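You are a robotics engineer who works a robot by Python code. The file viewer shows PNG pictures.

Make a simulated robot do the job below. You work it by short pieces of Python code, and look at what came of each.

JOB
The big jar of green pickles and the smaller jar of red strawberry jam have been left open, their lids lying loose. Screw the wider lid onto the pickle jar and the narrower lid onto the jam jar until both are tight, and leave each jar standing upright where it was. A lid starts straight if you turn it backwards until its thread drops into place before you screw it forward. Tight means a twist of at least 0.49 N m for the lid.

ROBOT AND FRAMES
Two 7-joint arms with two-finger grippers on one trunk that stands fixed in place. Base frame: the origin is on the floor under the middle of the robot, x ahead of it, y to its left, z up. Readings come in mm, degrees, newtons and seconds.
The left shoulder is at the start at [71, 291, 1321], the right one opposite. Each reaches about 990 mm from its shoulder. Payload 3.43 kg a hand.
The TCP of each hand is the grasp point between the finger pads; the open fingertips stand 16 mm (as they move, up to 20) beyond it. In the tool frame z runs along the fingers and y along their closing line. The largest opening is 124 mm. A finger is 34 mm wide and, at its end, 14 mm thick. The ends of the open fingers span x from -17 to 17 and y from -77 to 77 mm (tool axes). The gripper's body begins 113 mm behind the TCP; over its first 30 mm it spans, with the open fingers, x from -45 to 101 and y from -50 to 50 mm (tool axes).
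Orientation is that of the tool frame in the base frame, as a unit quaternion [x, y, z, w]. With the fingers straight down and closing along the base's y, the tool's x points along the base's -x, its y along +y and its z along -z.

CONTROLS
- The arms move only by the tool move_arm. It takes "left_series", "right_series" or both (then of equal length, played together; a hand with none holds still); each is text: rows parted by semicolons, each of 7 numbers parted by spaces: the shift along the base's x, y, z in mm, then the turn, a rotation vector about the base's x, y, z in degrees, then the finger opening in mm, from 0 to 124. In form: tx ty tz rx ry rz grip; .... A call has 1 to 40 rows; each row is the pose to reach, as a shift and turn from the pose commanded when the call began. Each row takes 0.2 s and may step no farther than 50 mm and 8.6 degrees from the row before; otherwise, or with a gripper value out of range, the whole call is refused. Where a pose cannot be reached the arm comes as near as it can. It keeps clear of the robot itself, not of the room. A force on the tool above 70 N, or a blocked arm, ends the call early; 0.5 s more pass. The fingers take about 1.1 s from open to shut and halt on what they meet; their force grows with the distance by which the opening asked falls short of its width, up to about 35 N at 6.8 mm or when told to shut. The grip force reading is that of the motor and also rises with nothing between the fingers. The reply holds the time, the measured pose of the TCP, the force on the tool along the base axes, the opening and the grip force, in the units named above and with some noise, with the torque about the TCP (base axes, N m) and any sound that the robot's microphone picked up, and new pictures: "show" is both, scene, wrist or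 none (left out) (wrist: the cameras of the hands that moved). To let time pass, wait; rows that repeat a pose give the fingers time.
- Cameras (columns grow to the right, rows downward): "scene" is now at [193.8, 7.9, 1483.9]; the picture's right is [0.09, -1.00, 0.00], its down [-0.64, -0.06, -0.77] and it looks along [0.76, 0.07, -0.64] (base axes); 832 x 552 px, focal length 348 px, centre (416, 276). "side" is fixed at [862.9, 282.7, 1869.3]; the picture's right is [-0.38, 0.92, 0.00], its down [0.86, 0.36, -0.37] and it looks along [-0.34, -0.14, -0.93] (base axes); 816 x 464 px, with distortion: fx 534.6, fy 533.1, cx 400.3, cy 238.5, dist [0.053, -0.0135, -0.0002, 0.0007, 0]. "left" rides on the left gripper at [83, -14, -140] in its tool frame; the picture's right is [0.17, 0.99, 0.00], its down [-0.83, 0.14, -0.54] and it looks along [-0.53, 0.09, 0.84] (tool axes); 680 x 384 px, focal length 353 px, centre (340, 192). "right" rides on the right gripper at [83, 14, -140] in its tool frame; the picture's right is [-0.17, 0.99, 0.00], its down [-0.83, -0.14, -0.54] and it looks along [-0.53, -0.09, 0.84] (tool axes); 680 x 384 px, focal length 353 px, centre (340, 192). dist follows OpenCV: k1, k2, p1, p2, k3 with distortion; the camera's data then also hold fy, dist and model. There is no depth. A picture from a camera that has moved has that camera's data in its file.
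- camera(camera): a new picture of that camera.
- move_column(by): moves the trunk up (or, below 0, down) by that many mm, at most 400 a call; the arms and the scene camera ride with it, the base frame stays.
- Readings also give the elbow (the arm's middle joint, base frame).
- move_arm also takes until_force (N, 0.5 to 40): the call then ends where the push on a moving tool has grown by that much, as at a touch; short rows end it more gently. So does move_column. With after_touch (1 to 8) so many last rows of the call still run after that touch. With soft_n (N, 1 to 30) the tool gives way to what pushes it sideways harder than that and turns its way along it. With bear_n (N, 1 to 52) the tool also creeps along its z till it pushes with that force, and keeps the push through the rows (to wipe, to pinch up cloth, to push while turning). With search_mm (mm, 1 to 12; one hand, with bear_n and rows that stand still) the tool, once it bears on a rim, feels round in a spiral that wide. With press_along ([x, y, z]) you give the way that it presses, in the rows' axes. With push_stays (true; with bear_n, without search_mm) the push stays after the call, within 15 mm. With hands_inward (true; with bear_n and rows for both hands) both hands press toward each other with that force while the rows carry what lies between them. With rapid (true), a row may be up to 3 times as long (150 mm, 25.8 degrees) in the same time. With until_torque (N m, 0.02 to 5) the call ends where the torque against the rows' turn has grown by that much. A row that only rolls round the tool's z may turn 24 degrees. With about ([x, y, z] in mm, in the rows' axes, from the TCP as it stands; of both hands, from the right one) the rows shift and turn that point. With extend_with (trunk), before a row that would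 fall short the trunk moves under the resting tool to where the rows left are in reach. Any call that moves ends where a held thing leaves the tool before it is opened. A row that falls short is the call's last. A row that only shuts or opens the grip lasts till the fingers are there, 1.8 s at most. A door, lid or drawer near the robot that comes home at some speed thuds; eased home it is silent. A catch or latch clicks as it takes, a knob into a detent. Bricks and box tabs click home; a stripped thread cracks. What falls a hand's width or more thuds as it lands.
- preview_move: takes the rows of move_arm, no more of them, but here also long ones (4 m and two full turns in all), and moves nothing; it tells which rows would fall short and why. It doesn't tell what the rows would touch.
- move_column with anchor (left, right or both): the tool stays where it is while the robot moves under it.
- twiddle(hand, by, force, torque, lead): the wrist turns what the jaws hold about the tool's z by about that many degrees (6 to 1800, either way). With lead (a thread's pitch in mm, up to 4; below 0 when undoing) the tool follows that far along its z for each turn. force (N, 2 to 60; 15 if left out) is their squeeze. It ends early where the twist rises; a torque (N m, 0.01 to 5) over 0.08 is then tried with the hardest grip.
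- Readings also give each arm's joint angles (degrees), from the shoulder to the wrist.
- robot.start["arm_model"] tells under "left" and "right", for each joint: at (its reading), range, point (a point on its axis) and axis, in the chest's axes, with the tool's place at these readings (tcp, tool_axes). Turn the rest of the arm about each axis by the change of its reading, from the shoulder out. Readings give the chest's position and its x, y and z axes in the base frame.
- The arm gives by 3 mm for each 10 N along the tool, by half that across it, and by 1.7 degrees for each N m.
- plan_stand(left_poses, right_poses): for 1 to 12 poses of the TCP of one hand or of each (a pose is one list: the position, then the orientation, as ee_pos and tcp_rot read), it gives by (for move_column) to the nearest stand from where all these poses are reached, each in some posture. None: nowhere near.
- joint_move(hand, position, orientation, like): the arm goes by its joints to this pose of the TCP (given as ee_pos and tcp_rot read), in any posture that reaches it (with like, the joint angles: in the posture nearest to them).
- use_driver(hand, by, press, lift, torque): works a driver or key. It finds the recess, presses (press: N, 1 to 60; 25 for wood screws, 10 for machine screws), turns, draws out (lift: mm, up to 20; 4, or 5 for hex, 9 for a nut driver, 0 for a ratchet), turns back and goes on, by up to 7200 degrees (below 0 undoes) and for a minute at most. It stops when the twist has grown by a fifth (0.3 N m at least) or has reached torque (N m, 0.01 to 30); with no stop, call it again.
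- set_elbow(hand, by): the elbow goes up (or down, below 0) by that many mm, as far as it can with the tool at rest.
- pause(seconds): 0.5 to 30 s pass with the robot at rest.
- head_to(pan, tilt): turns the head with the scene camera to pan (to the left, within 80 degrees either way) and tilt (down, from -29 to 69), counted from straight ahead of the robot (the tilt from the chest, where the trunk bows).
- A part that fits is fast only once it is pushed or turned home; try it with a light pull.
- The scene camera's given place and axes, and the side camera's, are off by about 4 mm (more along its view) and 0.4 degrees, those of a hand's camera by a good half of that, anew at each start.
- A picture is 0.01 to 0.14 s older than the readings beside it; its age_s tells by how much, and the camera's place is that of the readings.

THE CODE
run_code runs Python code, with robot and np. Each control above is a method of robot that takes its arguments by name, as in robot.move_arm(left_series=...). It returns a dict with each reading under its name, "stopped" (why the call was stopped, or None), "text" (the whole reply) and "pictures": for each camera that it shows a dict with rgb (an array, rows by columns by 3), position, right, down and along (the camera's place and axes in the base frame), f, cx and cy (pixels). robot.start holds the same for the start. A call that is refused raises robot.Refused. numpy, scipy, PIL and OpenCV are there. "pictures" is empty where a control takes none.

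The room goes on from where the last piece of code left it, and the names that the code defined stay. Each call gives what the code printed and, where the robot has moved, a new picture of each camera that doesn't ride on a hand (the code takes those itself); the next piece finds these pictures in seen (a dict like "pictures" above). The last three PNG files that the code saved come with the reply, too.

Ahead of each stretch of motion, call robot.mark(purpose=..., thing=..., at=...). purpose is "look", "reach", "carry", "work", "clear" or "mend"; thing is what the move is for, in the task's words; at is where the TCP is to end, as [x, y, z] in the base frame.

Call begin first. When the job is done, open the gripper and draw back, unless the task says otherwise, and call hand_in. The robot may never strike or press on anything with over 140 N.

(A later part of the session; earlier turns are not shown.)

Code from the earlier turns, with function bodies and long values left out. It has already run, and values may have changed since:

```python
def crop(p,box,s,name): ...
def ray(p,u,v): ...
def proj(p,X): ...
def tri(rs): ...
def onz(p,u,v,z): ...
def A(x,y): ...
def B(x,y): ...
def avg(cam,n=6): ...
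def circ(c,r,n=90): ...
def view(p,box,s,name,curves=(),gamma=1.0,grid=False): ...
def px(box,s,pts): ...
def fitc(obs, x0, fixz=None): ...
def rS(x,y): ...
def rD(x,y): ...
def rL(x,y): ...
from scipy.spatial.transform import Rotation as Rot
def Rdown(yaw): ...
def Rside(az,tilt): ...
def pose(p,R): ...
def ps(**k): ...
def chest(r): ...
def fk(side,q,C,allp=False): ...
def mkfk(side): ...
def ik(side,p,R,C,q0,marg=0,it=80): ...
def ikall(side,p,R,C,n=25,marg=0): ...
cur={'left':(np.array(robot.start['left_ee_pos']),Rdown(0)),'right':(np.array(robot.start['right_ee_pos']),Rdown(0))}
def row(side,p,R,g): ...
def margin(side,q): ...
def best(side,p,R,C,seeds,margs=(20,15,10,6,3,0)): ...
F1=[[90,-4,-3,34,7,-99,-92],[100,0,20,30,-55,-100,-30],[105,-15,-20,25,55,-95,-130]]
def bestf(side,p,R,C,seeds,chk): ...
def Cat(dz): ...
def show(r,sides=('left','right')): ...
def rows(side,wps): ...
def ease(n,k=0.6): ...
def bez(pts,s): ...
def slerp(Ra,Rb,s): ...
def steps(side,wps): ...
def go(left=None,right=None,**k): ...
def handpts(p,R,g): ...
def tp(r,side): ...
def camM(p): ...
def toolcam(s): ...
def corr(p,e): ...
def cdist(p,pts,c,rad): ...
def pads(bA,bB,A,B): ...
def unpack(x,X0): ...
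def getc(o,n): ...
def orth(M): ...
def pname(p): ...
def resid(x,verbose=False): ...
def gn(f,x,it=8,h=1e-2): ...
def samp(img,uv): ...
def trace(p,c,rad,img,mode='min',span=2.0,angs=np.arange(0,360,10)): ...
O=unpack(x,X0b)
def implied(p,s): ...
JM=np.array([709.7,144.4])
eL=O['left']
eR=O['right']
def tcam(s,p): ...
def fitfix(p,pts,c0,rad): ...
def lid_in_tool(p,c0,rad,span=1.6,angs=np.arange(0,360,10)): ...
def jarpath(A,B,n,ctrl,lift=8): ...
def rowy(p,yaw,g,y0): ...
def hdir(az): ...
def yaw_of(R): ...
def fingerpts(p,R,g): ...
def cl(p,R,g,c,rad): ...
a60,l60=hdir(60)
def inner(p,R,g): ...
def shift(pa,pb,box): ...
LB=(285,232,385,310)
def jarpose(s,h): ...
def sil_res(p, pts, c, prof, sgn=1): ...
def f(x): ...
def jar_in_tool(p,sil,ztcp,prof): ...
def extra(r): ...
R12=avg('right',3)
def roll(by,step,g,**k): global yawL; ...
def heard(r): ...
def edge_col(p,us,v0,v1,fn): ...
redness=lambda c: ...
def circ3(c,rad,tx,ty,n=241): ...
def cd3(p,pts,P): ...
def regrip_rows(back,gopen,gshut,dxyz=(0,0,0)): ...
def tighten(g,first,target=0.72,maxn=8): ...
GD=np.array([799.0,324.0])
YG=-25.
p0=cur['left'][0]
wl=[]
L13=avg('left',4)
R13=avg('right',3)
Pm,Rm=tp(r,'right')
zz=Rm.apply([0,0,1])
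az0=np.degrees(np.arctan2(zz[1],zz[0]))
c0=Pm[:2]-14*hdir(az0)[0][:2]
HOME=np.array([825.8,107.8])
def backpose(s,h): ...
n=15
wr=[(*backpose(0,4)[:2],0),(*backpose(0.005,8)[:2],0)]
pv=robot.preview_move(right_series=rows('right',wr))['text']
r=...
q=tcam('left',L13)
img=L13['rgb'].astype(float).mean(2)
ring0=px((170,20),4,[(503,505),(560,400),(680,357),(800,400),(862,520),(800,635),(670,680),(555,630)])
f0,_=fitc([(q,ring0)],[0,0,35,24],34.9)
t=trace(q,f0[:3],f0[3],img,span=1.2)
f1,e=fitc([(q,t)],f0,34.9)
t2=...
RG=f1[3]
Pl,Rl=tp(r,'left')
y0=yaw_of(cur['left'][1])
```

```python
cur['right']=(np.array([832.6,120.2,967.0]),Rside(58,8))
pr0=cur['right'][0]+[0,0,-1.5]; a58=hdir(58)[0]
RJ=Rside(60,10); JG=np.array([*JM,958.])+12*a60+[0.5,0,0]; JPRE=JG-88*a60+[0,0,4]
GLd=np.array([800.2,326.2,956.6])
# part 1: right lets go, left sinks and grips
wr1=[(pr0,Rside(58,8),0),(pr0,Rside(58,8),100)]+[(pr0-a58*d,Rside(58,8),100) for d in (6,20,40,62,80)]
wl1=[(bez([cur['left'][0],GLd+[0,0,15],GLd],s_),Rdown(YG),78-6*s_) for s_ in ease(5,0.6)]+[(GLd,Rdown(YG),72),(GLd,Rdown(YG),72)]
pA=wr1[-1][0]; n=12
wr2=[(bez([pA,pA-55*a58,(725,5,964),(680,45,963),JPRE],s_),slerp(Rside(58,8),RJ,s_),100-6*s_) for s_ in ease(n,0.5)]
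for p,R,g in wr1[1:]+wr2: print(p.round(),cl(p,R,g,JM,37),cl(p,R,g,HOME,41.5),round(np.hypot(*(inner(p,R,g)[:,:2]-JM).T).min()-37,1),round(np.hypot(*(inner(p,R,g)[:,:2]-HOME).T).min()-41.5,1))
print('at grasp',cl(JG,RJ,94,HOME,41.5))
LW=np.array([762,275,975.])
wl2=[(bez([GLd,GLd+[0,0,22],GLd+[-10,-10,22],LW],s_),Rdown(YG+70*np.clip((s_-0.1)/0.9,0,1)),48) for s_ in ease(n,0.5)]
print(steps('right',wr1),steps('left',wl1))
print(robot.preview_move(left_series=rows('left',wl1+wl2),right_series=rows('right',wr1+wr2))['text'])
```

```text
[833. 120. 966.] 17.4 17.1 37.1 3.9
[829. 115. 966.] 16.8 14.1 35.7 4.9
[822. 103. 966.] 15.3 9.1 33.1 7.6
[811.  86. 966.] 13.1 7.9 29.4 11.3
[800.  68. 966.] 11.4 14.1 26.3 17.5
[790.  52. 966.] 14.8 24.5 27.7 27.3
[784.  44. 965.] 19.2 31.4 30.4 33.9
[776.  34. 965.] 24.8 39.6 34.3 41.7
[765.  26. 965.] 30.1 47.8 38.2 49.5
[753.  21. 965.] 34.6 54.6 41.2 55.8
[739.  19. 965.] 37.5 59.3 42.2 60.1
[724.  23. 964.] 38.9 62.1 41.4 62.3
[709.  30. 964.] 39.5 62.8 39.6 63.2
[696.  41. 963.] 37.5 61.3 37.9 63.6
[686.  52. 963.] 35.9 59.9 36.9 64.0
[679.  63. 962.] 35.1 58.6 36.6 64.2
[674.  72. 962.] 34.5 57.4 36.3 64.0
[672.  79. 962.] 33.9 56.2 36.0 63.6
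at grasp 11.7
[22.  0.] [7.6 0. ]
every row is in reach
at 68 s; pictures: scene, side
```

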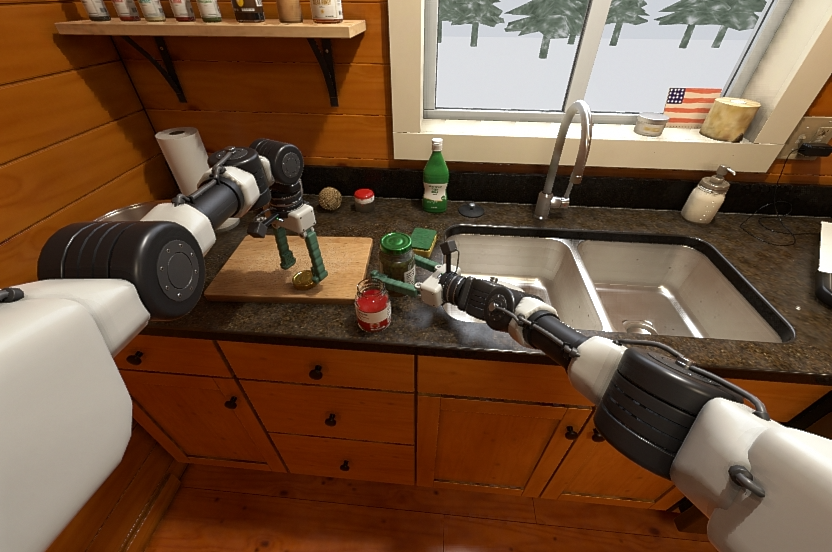

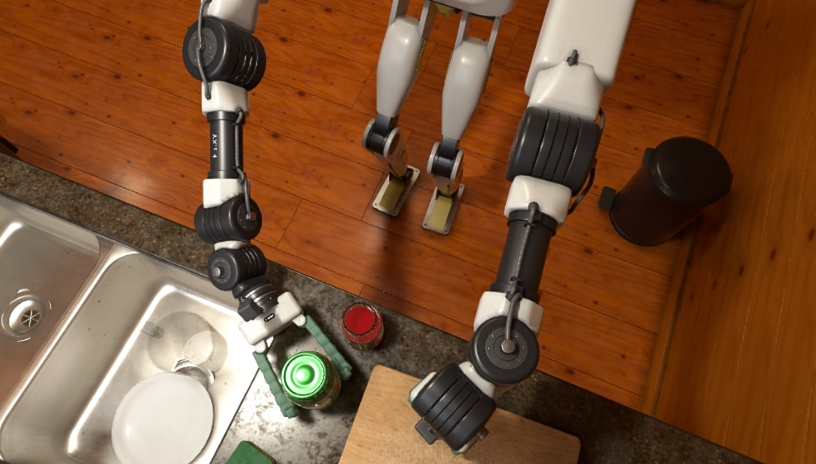

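```python
robot.mark(purpose="clear",thing="pickle jar, back in its place",at=[790,52,966])
r=go(right=wr1[:2]); show(r,['right'])
pA=pr0-80*a58
wr=[(pr0-a58*d,Rside(58,8),100) for d in (6,19,38,59,80)]
for s_ in [0.14,0.27,0.4,0.52,0.63,0.73,0.82,0.9,0.96,1.0]:
    wr.append((bez([pA,pA-42*a58,(728,16,964),(682,48,963),JPRE],s_),slerp(Rside(58,8),RJ,s_),100-6*s_))
print([cl(p,R,g,JM,37) for p,R,g in wr],steps('right',wr))
wl=[(bez([cur['left'][0],GLd+[0,0,15],GLd],s_),Rdown(YG),78-6*s_) for s_ in ease(len(wr),0.8)]
if r['left_gripper_width']>70 and r['right_gripper_width']>97:
    robot.mark(purpose="reach",thing="narrower gold lid and jam jar",at=[800,326,956])
    r=go(wl,wr); show(r); print(extra(r))
    L15=avg('left',3); R15=avg('right',3); print(lid_in_tool(L15,(0,0,6.8),RG,span=1.2))
    view(tcam('left',L15),(170,20,510,300),3,'a.png',[circ([0,0,6.8],RG)],gamma=0.8)
    view(corr(R15,eR),(0,0,680,384),2,'b.png',[circ([*HOME,918.6],41.5),circ(*getc(O,'jm')),circ(*getc(O,'jmb'))],gamma=0.8)
```

```text
t 69.9 stopped None
  right [832.5, 120.2, 965.2] [0.66, 0.369, 0.572, -0.318] F [-0.3, -0.4, -0.3] T [0.04, -0.03, 0.0] w 99.6 g 0.0 q [86.5, -6.4, -74.0, 20.6, -6.2, 31.1, -127.7]
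[np.float64(16.8), np.float64(15.4), np.float64(13.3), np.float64(11.4), np.float64(14.8), np.float64(22.8), np.float64(26.7), np.float64(29.0), np.float64(30.9), np.float64(32.7), np.float64(32.4), np.float64(32.9), np.float64(33.5), np.float64(33.9), np.float64(33.9)] [21.4  0.4]
t 73.9 stopped None
  left [799.0, 325.8, 955.4] [0.216, 0.976, 0.003, -0.002] F [0.0, 0.1, 0.1] T [0.0, -0.01, 0.0] w 72.2 g 0.1 q [98.6, 4.3, 0.8, 16.5, -16.5, -89.5, -12.9]
  right [672.2, 78.4, 962.3] [0.663, 0.383, 0.557, -0.321] F [0.4, 0.6, 0.1] T [0.01, -0.01, 0.0] w 94.9 g 0.1 q [72.2, 22.9, -73.6, 83.3, -4.0, 0.6, -129.3]
[]
(array([-0.86,  0.58,  6.67]), np.float64(0.15), 34)
at 74 s; pictures: scene, side, a.png, b.png
```

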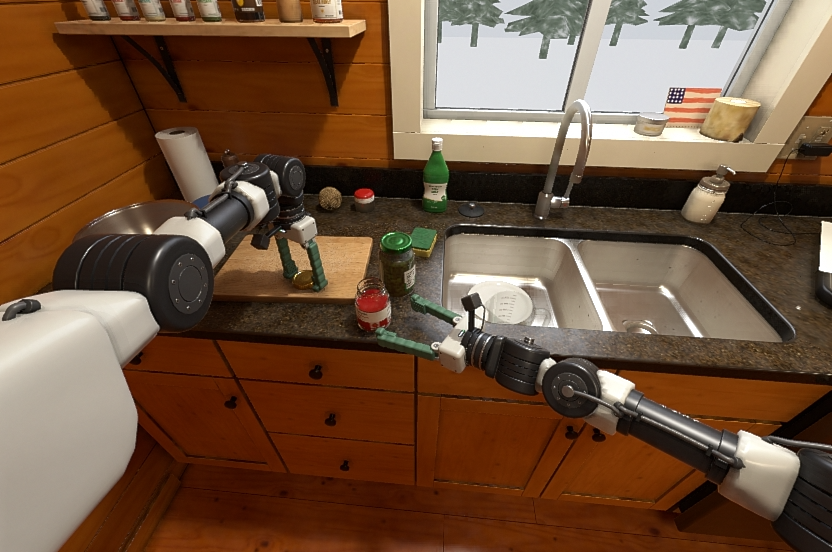

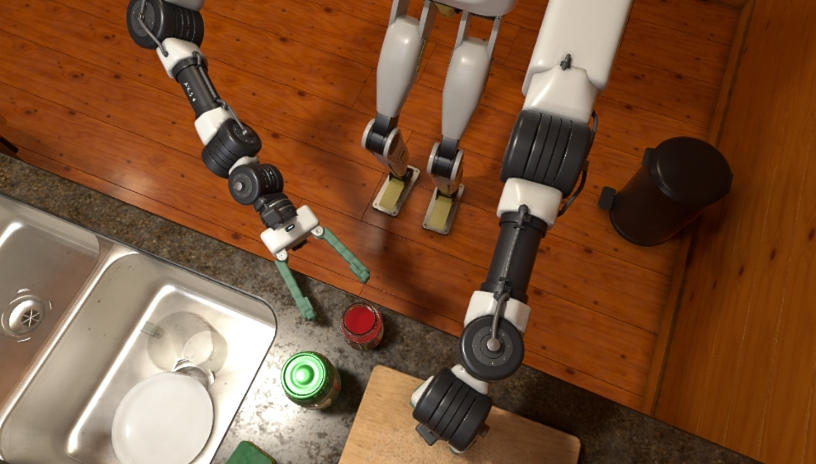

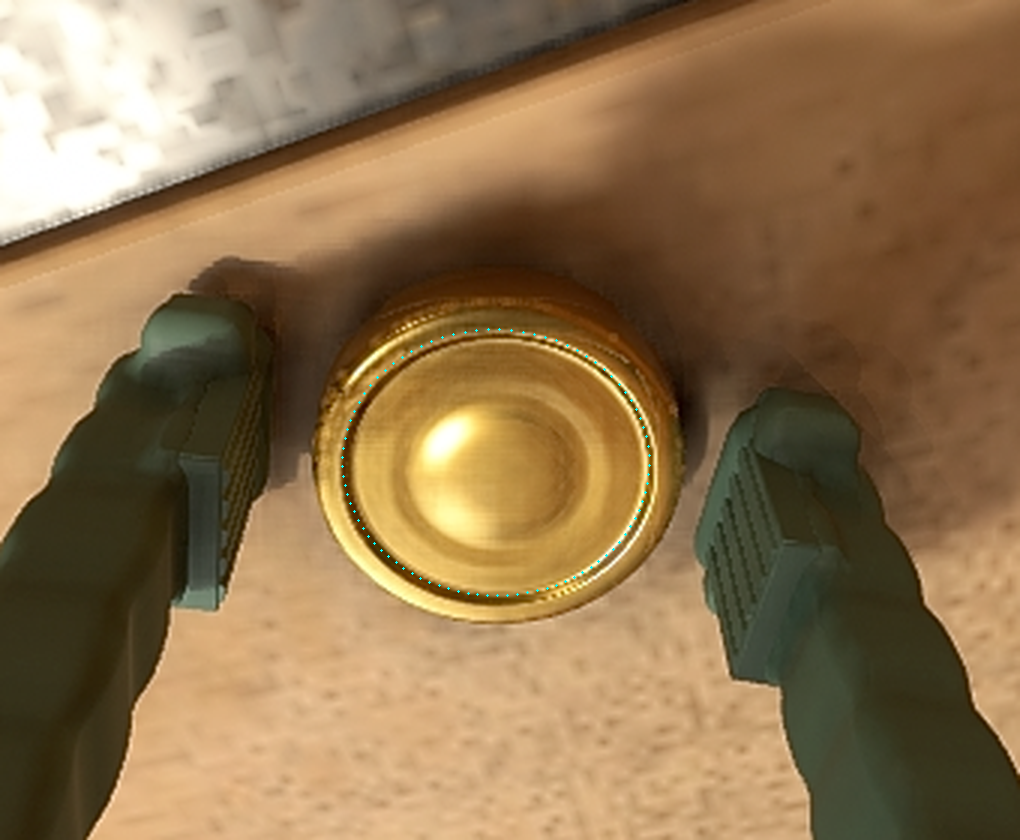

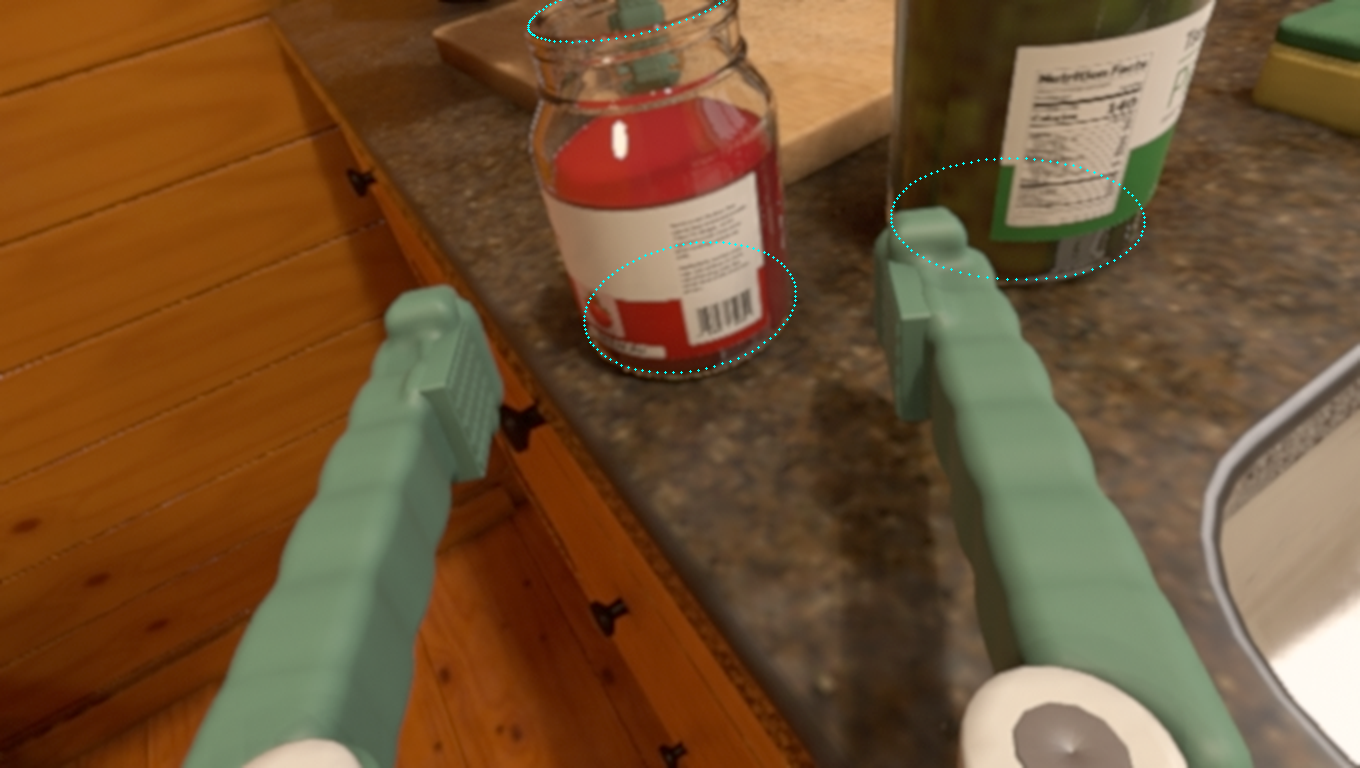

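```python
cur['left']=(cur['left'][0],Rot.from_quat([0.216,0.976,0.0023,-0.0008]))
G2=GLd+[1.0,0.1,0]
r=go([(G2,Rdown(YG),72),(G2,Rdown(YG),0)]); show(r,['left'])
L16=avg('left',3); print(lid_in_tool(L16,(0,0,6.8),RG,span=1.2))
if abs(r['left_gripper_width']-59)<3:
    n=9
    wl=[(bez([G2,G2+[0,0,22],G2+[-10,-10,22],LW],s_),Rdown(YG+55*np.clip((s_-0.1)/0.9,0,1)),0) for s_ in ease(n,0.3)]
    print(steps('left',wl)); pv=robot.preview_move(left_series=rows('left',wl))['text']; print(pv)
    if 'every row' in pv:
        robot.mark(purpose="carry",thing="narrower gold lid to the jam jar",at=[710,144,1028])
        r=go(wl); show(r,['left']); print(extra(r))
        L16=avg('left',3); print(lid_in_tool(L16,(0,0,6.8),RG,span=1.2))
view(corr(L16,eL),(0,0,680,384),2,'a.png',[circ(*getc(O,'jm')),circ(*getc(O,'jmb'))],gamma=0.8)
```

```text
t 75.2 stopped None
  left [800.8, 324.9, 955.8] [0.217, 0.976, 0.001, 0.003] F [-0.6, 0.4, -0.8] T [0.01, -0.03, -0.01] w 61.1 g 34.1 q [98.6, 4.4, 1.1, 16.4, -17.4, -89.1, -12.2]
(array([-0.08,  0.04,  6.88]), np.float64(0.14), 33)
[12.8  7.9]
every row is in reach
t 77.4 stopped None
  left [761.7, 274.3, 974.2] [-0.259, 0.966, -0.001, 0.002] F [0.0, -0.2, -0.9] T [-0.03, 0.01, 0.0] w 61.1 g 35.1 q [83.1, -1.1, -1.4, 50.7, 2.4, -107.9, 29.4]
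[]
(array([0.76, 1.08, 4.48]), np.float64(0.54), 30)
at 77 s; pictures: scene, side, a.png
```

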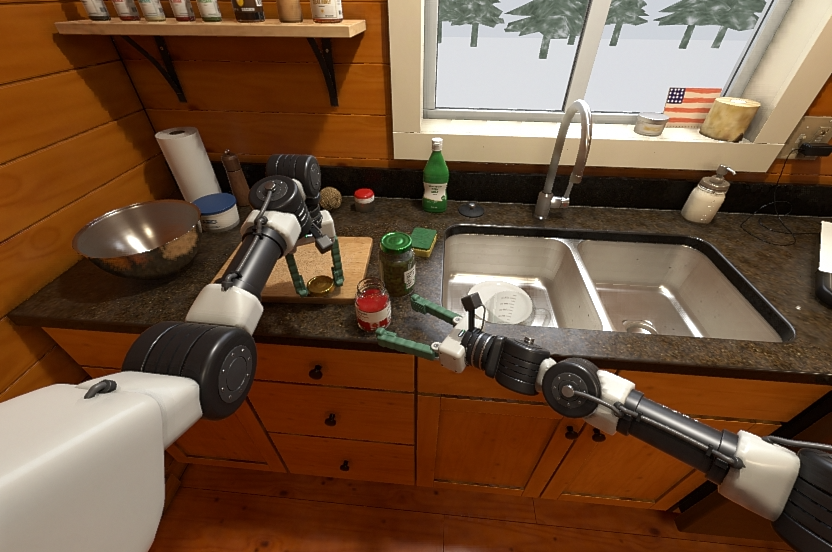

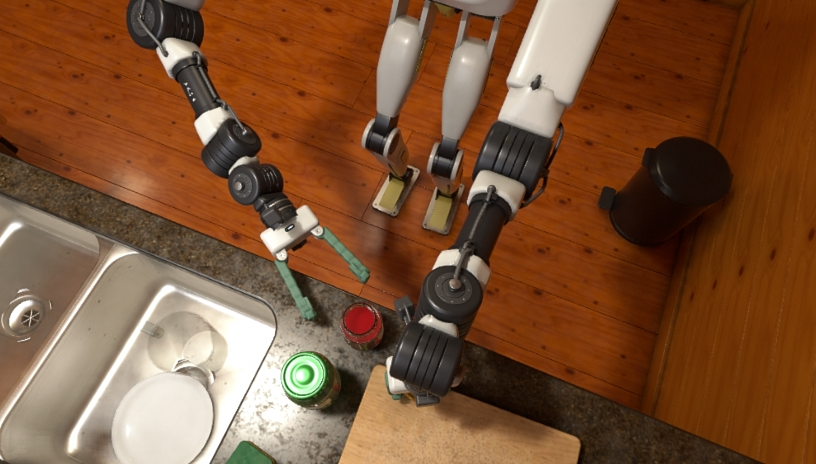

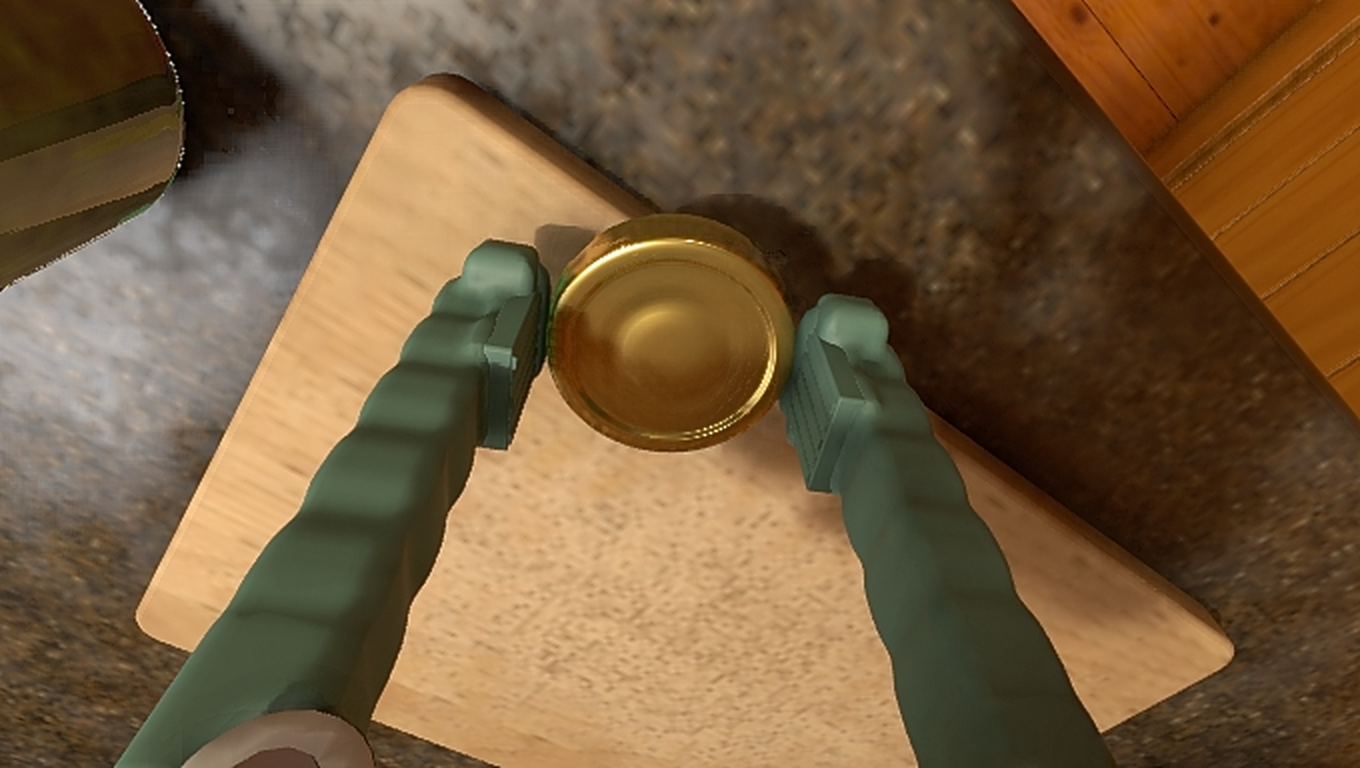

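```python
r=robot.move_column(by=100,anchor='right'); print(r['text'])
C1=chest(r)
cur['left']=tp(r,'left'); cur['right']=tp(r,'right')
y0=yaw_of(cur['left'][1]); print(y0)
for yy in (70,90):
    s='; '.join([rowy((735,200,1072),50,0,y0),rowy((*JM,1060),yy,0,y0),rowy((*JM,1023),yy,0,y0),rowy((*JM,1023),yy+30,0,y0)]+[rowy((*JM,1023),y,0,y0) for y in range(yy,-221,-20)])
    print(robot.preview_move(left_series=s)['text'])
print(robot.preview_move(right_series=rows('right',[(JG,RJ,94)]))['text'])
```

```text
time_s: 79.4
left_ee_pos: [761.4, 275.5, 1055.8]
left_tcp_rot: [-0.258, 0.966, -0.001, -0.001]
left_force: [0.6, -0.2, -0.1]
left_ft_torque: [0.01, 0.01, 0.02]
left_gripper_width: 61.1
left_grasp_force: 34.3
left_joint angles: [84.2, -1.8, -0.9, 23.6, 6.3, -93.6, 25.6]
left_elbow: [407.1, 278.1, 1309.2]
left hand out of reach, approached as far as the arm can: row 1
right_ee_pos: [672.2, 78.1, 961.8]
right_tcp_rot: [0.666, 0.385, 0.553, -0.321]
right_force: [1.3, 0.5, 0.2]
right_ft_torque: [-0.01, 0.03, 0.04]
right_gripper_width: 94.9
right_grasp_force: 0.1
right_joint angles: [60.1, 13.6, -77.0, 58.3, -0.4, 16.4, -131.7]
right_elbow: [315.3, -351.6, 1151.1]
trunk travel left (down, up): [-556.0, 35.0]
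chest position: [14.2, -0.1, 1416.0]
chest axes: [[0.9692, 0.0, -0.2464], [0.0, 1.0, 0.0], [0.2464, 0.0, 0.9692]]
head pan, tilt: [5.2, 39.8]
29.90703014651789
every row is in reach
every row is in reach
every row is in reach
at 79 s; pictures: scene, side
```

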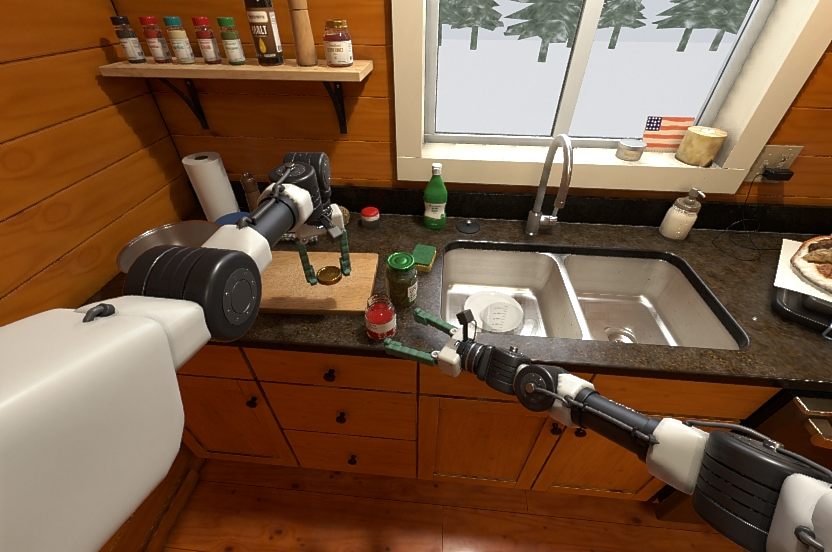

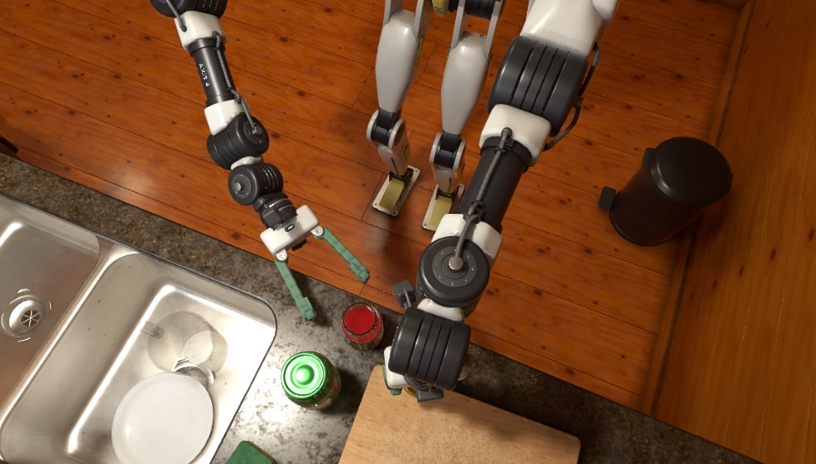

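```python
n=9; YJ=80.
JG=np.array([*JM,958.])+12*a60+[0.3,0,0]
wr=[(bez([cur['right'][0],JG-44*a60,JG],s_),slerp(cur['right'][1],RJ,min(1,2*s_)),94) for s_ in ease(n,0.7)]+[(JG,RJ,94),(JG,RJ,0)]
wl=[(bez([cur['left'][0],(735,205,1062),(*JM,1066),(*JM,1052)],s_),slerp(cur['left'][1],Rdown(YJ),s_),0) for s_ in ease(n,0.6)]; wl+=[wl[-1]]*2
print(steps('left',wl),steps('right',wr),[cl(p,R,94,HOME,41.5) for p,R,g in wr]); pv=robot.preview_move(left_series=rows('left',wl),right_series=rows('right',wr))['text']; print(pv)
if 'every row' in pv:
    robot.mark(purpose="carry",thing="narrower gold lid to the jam jar, jar gripped to hold it",at=[710,144,1028])
    r=go(wl,wr); show(r); print(extra(r))
    L17=avg('left',4); R17=avg('right',4)
    view(corr(L17,eL),(245,25,425,245),5,'a.png',[circ(*getc(O,'jm')),circ(*getc(O,'jmb'))],gamma=0.8)
    view(corr(R17,eR),(0,0,680,384),2,'b.png',[circ(*getc(O,'jm')),circ(*getc(O,'jmb'))],gamma=0.8)
```

```text
[26.2  7.4] [13.7  0.2] [np.float64(52.4), np.float64(45.9), np.float64(37.8), np.float64(29.3), np.float64(21.7), np.float64(15.8), np.float64(12.8), np.float64(11.9), np.float64(11.9), np.float64(11.9), np.float64(11.9)]
every row is in reach
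t 82.9 stopped None
  left [709.9, 144.8, 1053.2] [-0.641, 0.768, 0.003, 0.001] F [0.1, 0.4, 0.3] T [-0.01, -0.03, 0.04] w 61.1 g 34.2 q [75.3, -11.6, -16.2, 39.7, 37.8, -104.1, 60.6]
  right [716.3, 154.3, 956.5] [0.662, 0.382, 0.559, -0.322] F [0.8, 0.1, -0.1] T [0.02, -0.01, -0.04] w 70.6 g 33.8 q [65.1, -6.9, -77.2, 25.4, 0.1, 28.5, -131.4]
[]
at 83 s; pictures: scene, side, a.png, b.png
```

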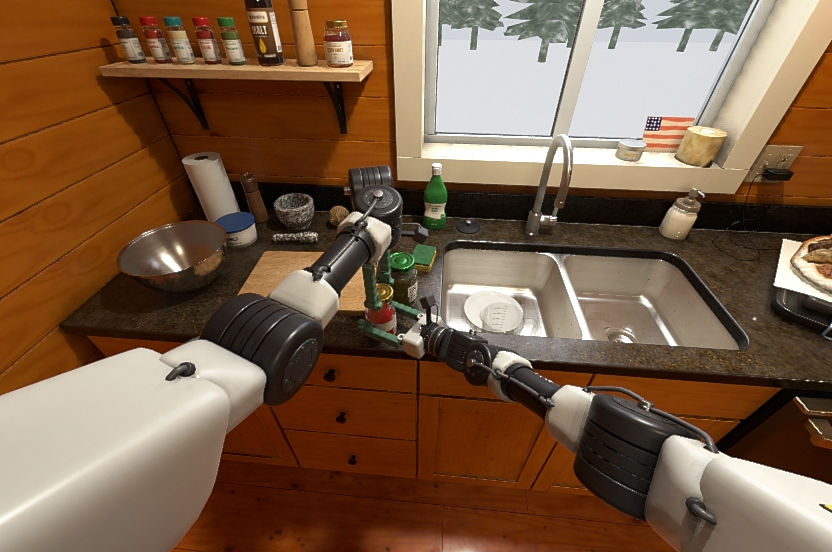

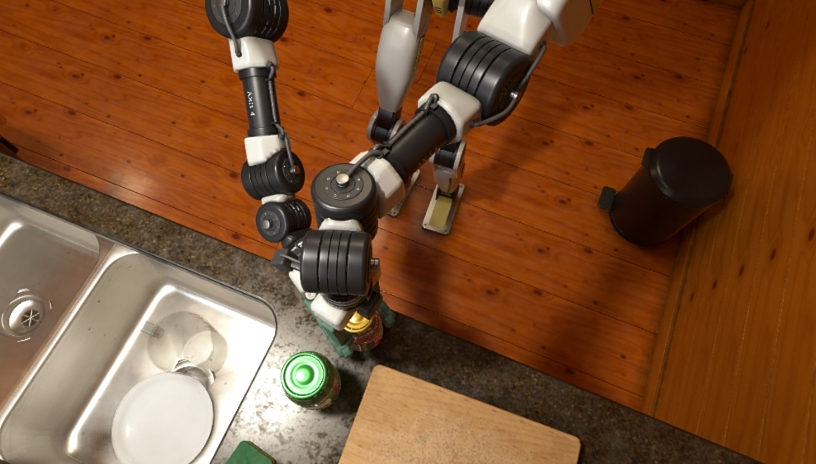

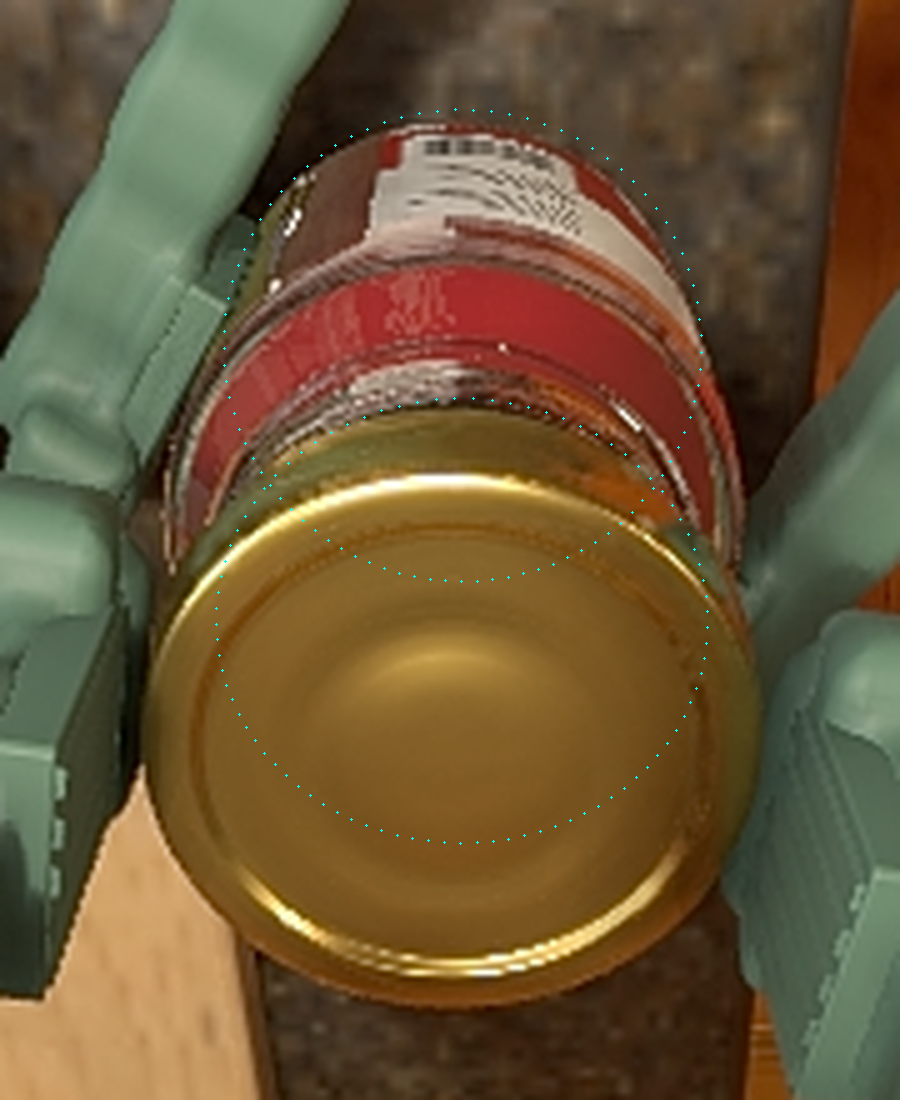

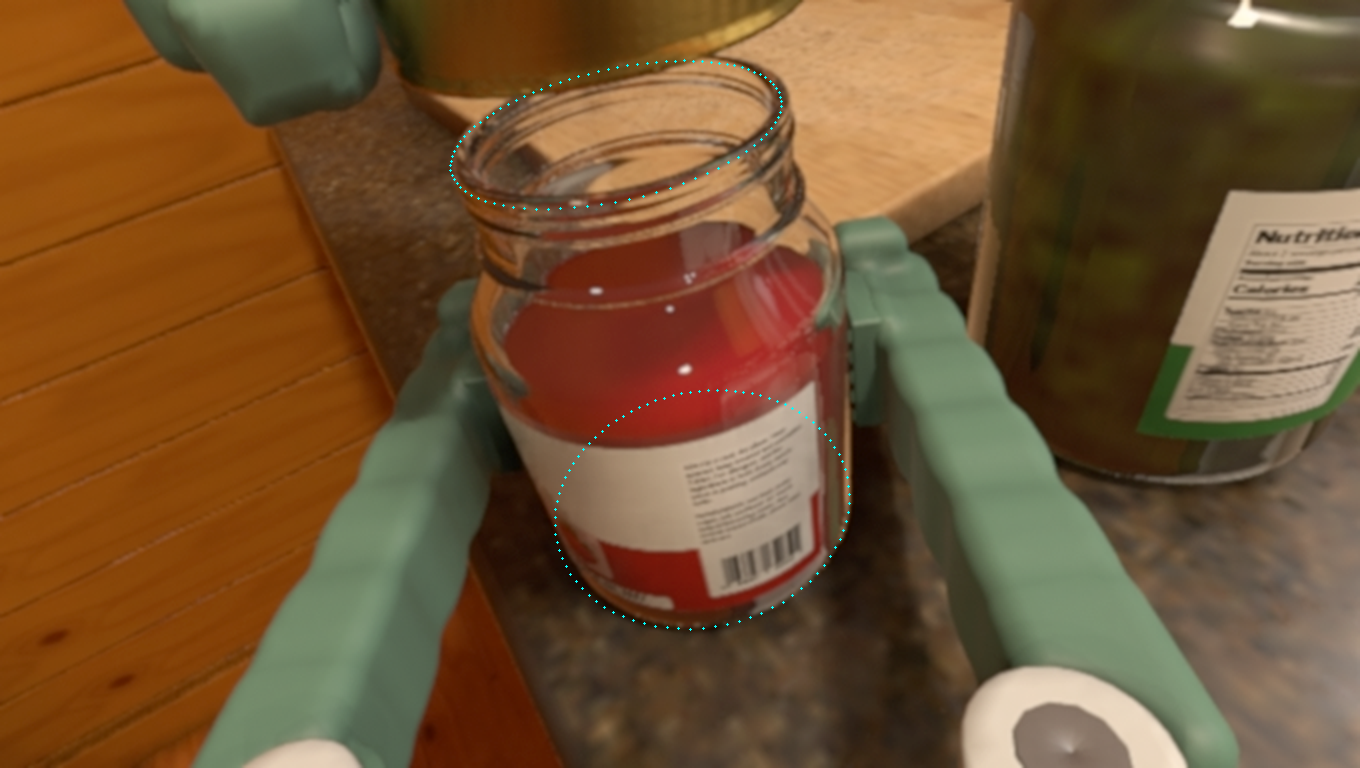

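```python
silj=px((245,25),5,[(172,575),(162,500),(175,420),(212,340),(262,228),(310,165),(380,131),(450,122),(530,135),(600,175),(660,255),(705,360),(735,440),(747,520),(742,580)])
q=tcam('left',L17); zt_=1052.8
def profJ(rb,zsh): return [(914,rb-3.5),(916,rb-1),(918.5,rb),(zsh,rb),(zsh+4,rb-1),(zsh+10,rb-4.5),(998,27)]
def f(x): return np.r_[sil_res(q,silj,x[:2],[(zt_-z,rr_) for z,rr_ in profJ(x[2],x[3])][::-1])/.4,(x[2]-35.6)/.4,(x[3]-985)/4]
x,J,c=gn(f,np.array([0,0,35.6,985.])); print(x.round(2),np.sqrt(np.diag(np.linalg.inv(J.T@J))).round(2),(f(x)*.4).round(1)); JF=x.copy()
ringj=px((245,25),5,[(196,745),(232,632),(330,553),(450,524),(570,550),(670,630),(706,740),(680,865),(580,945),(450,968),(320,940),(228,862)])
print('lid',fitfix(q,ringj,[0,0,6.8],RG))
cR=corr(R17,eR)
view(R17,(170,0,420,140),5,'b.png',gamma=0.8)
view(q,(245,25,425,245),5,'a.png',[circ([*x[:2],zt_-1015.7],26.9),circ([*x[:2],zt_-x[3]],x[2]),circ([*x[:2],zt_-918.5],x[2]),circ([0,0,21.6],29.8)],gamma=0.8)
```

```text
[-2.0200e+00 -1.3000e-01  3.5800e+01  9.8864e+02] [0.36 0.15 0.23 1.36] [-0.6 -0.1  0.4 -0.  -0.1  0.8  0.3 -0.2 -0.3 -0.5 -0.8  0.1  0.3  0.3
  0.6  0.2  0.4]
lid (array([0.58, 0.  , 5.24]), np.float64(0.5))
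at 83 s; pictures: b.png, a.png
```

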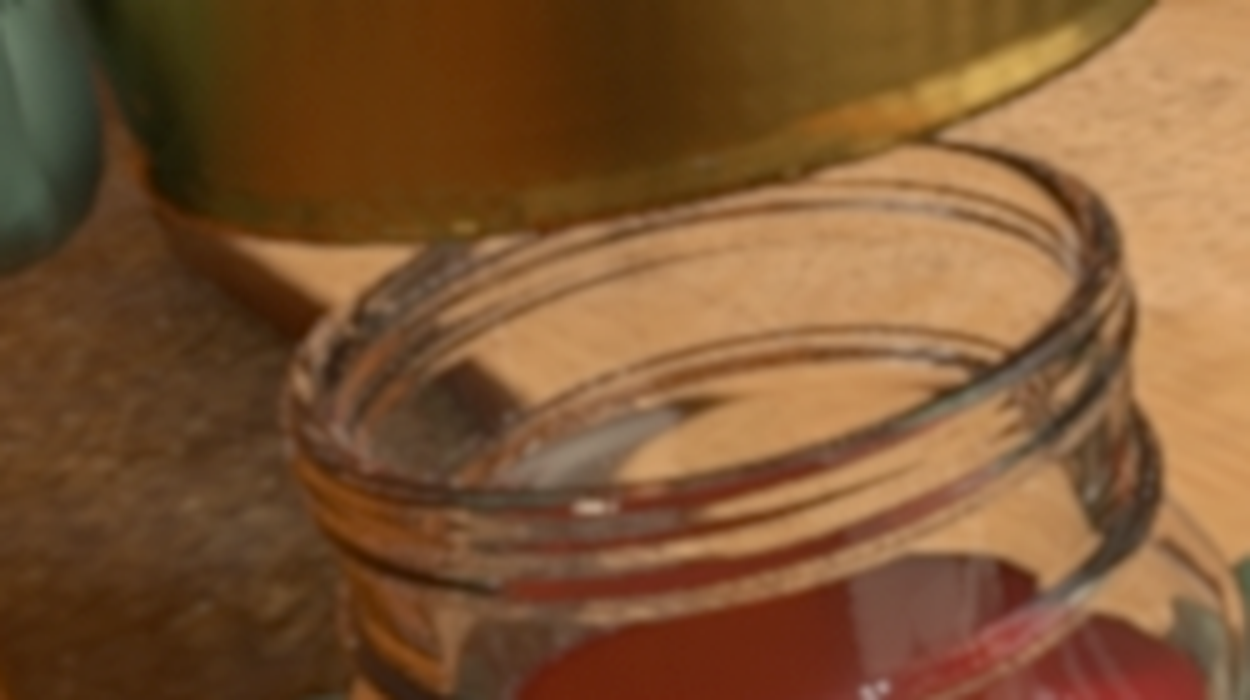

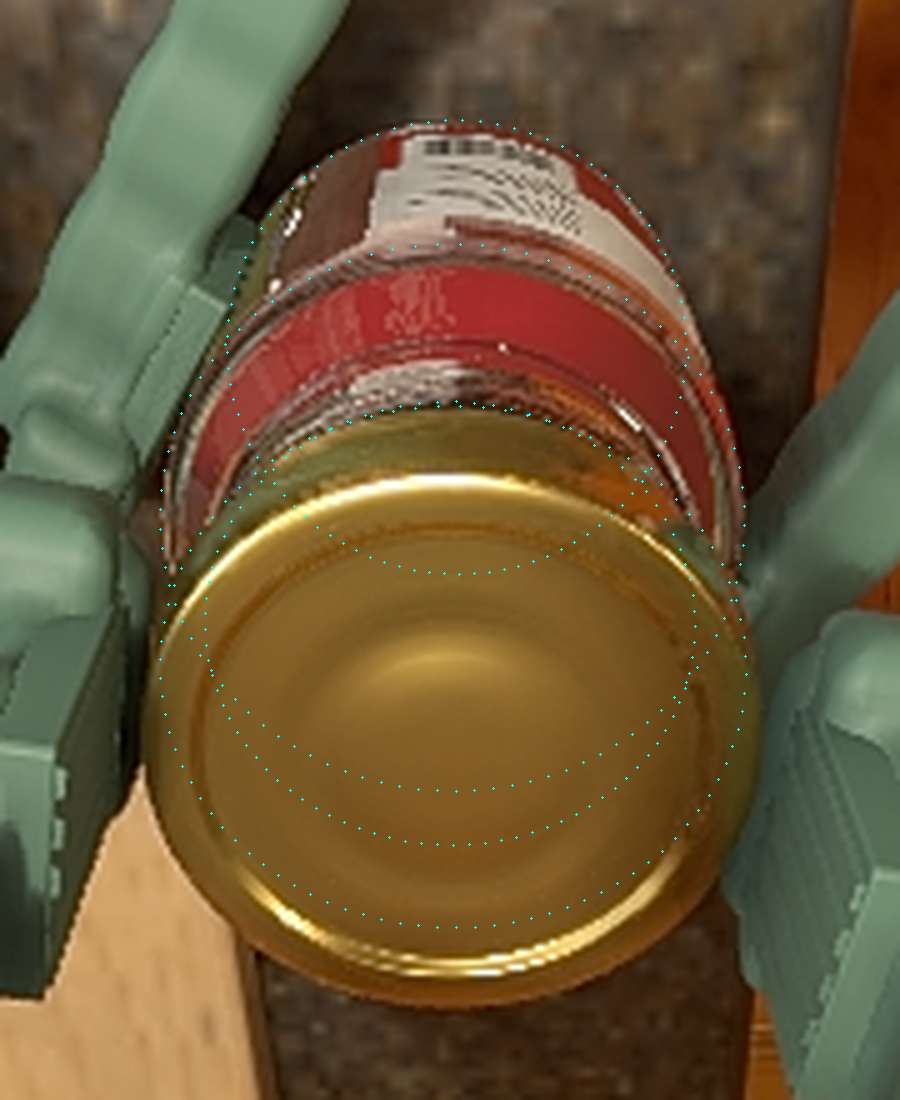

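```python
rimR=px((170,0),5,[(288,420),(305,345),(370,290),(450,250),(960,143),(1050,170),(1100,230),(1085,295),(1020,360),(920,415),(780,465),(640,492),(500,500),(380,488),(315,460)])
lidR=px((170,0),5,[(150,180),(200,218),(300,240),(420,243),(560,228),(700,204),(820,172),(940,133),(1050,80),(1130,25)])
for rad in (26.5,27,27.5):
    print('rim',rad,fitfix(cR,rimR,[709,144,1016],rad))
print('rim z fixed',fitc([(cR,rimR)],[709,144,1016,27],1015.7))
for rad in (29.5,30,30.5): print('lid',rad,fitfix(cR,lidR,[709,144,1031],rad))
print('lid z fixed',fitc([(cR,lidR)],[709,144,1031,30],1031.3))
```

```text
rim 26.5 (array([ 710.18,  144.33, 1016.5 ]), np.float64(0.75))
rim 27 (array([ 711.02,  146.32, 1015.69]), np.float64(0.75))
rim 27.5 (array([ 711.86,  148.31, 1014.88]), np.float64(0.75))
rim z fixed (array([ 711.2,  146. , 1015.7,   26.8]), np.float64(0.54))
lid 29.5 (array([ 710.78,  142.34, 1032.19]), np.float64(0.33))
lid 30 (array([ 711.54,  144.09, 1031.73]), np.float64(0.33))
lid 30.5 (array([ 712.31,  145.84, 1031.27]), np.float64(0.33))
lid z fixed (array([ 712.2,  145.5, 1031.3,   30.3]), np.float64(0.15))
at 83 s; pictures: none, as the robot has not moved
```

```python
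TJ=cur['left'][0][:2]+[-0.2,2.0]
r=go([((*TJ,1045),Rdown(YJ),0),((*TJ,1040),Rdown(YJ),0),((*TJ,1039.5),Rdown(YJ),0)]); show(r)
L18=avg('left',3); R18=avg('right',3); cR=corr(R18,eR)
view(R18,(170,0,420,140),5,'b.png',gamma=0.8)
view(L18,(245,25,425,245),5,'a.png',gamma=0.8)
```

```text
t 83.8 stopped None
  left [711.1, 144.8, 1040.5] [-0.641, 0.768, 0.003, 0.001] F [0.3, -0.5, 0.2] T [-0.01, 0.02, 0.01] w 61.1 g 34.0 q [74.6, -11.7, -15.4, 39.1, 37.5, -102.5, 60.6]
  right [716.2, 154.1, 956.5] [0.662, 0.382, 0.559, -0.322] F [-0.5, 0.0, 0.3] T [0.0, -0.07, 0.04] w 70.6 g 33.3 q [65.1, -6.8, -77.2, 25.5, 0.0, 28.4, -131.4]
at 84 s; pictures: scene, side, b.png, a.png
```

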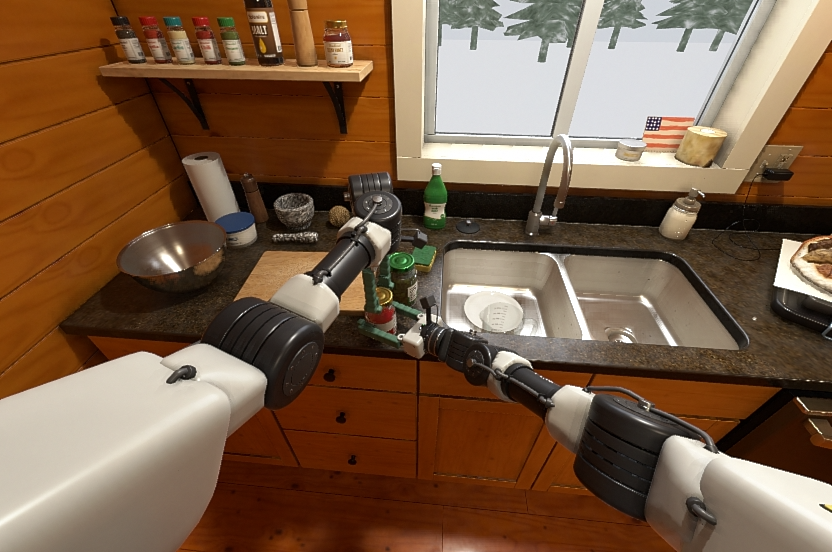

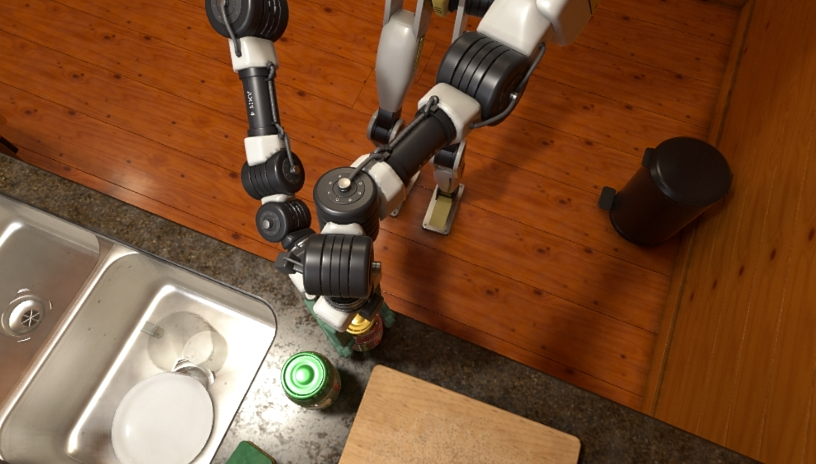

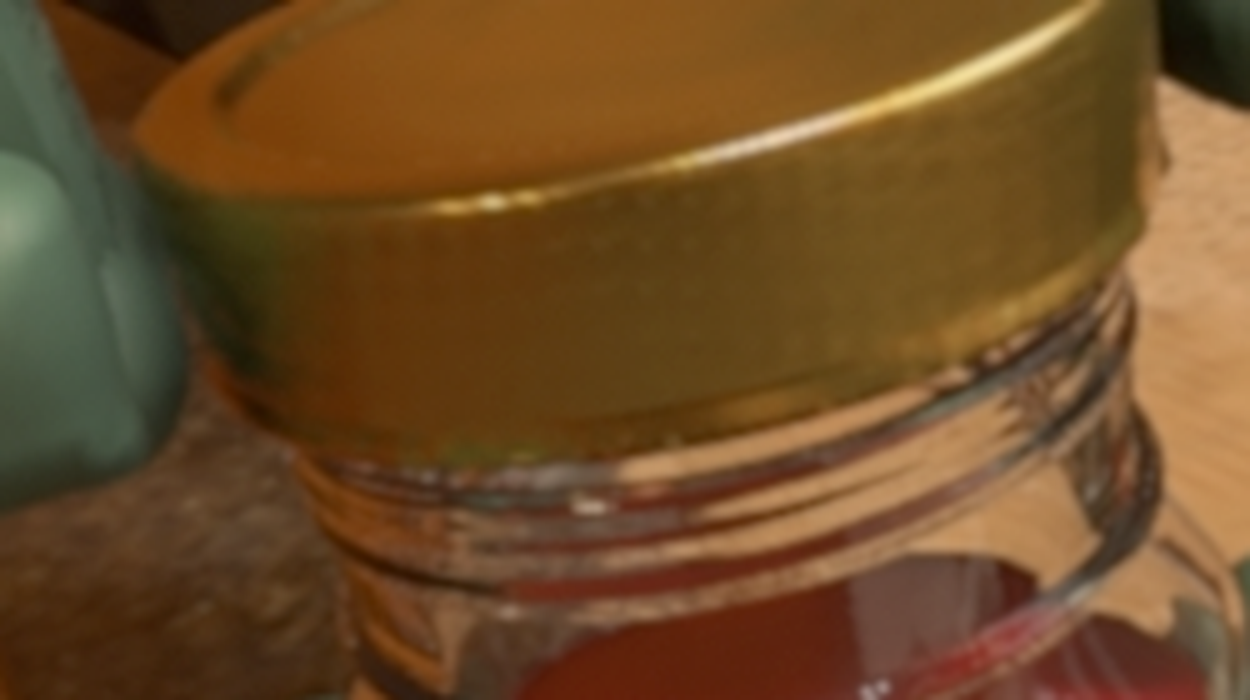

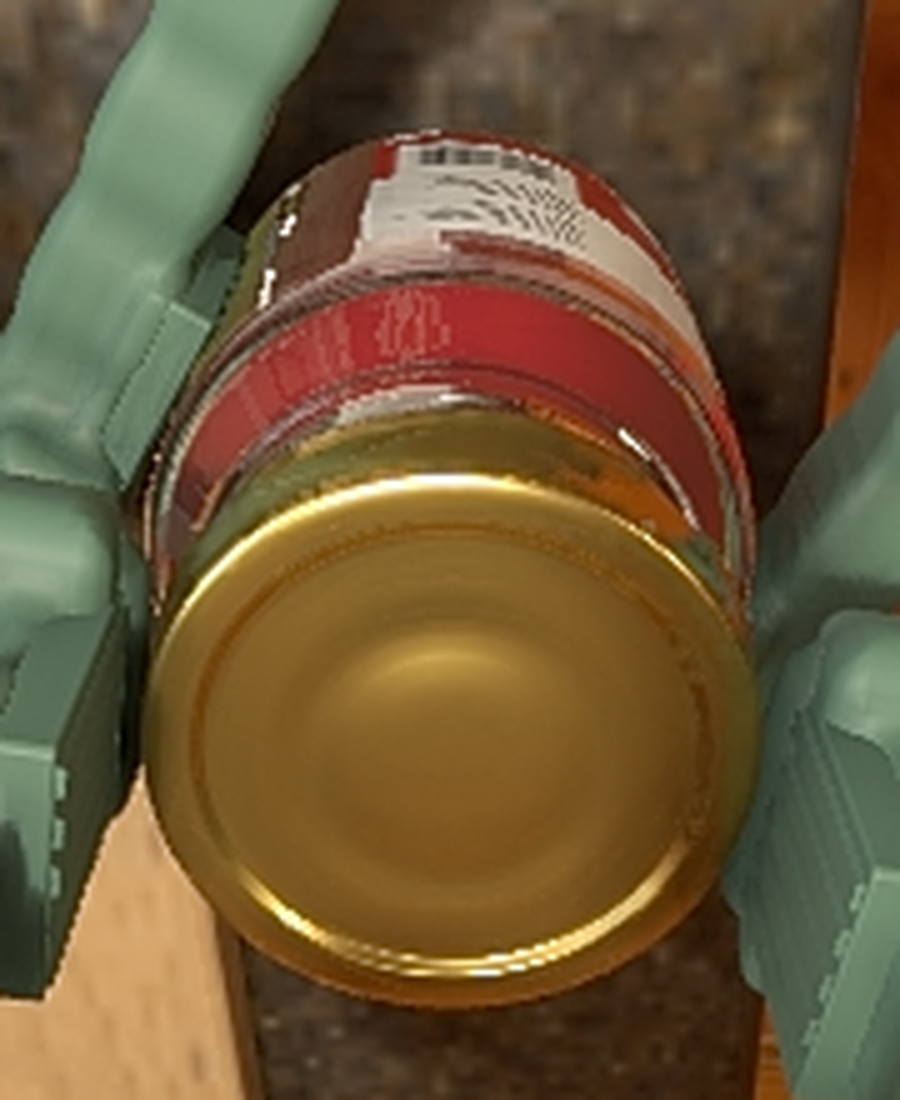

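```python
silj2=px((245,25),5,[(160,615),(143,530),(155,450),(195,360),(250,240),(300,180),(370,140),(440,129),(530,142),(600,182),(665,270),(715,390),(745,470),(757,550),(750,620)])
q=tcam('left',L18); zt_=1040.2
x,J,c=gn(lambda x:sil_res(q,silj2,x,[(zt_-z,rr_) for z,rr_ in profJ(JF[2],JF[3])][::-1]),np.array([0,0.])); print(x.round(2),np.sqrt(c/15))
lidR2=px((170,0),5,[(240,400),(300,440),(400,463),(500,467),(620,455),(760,425),(880,390),(1000,340),(1090,283),(1143,228)])
print('lid',fitfix(cR,lidR2,[709,144,1019],30.3),'rim',fitfix(cR,rimR,[709,144,1016],26.8))
```

```text
[-0.82 -0.68] 0.4662170170957754
lid (array([ 711.79,  146.58, 1019.37]), np.float64(0.3)) rim (array([ 710.72,  145.42, 1016.02]), np.float64(0.75))
at 84 s; pictures: none, as the robot has not moved
```

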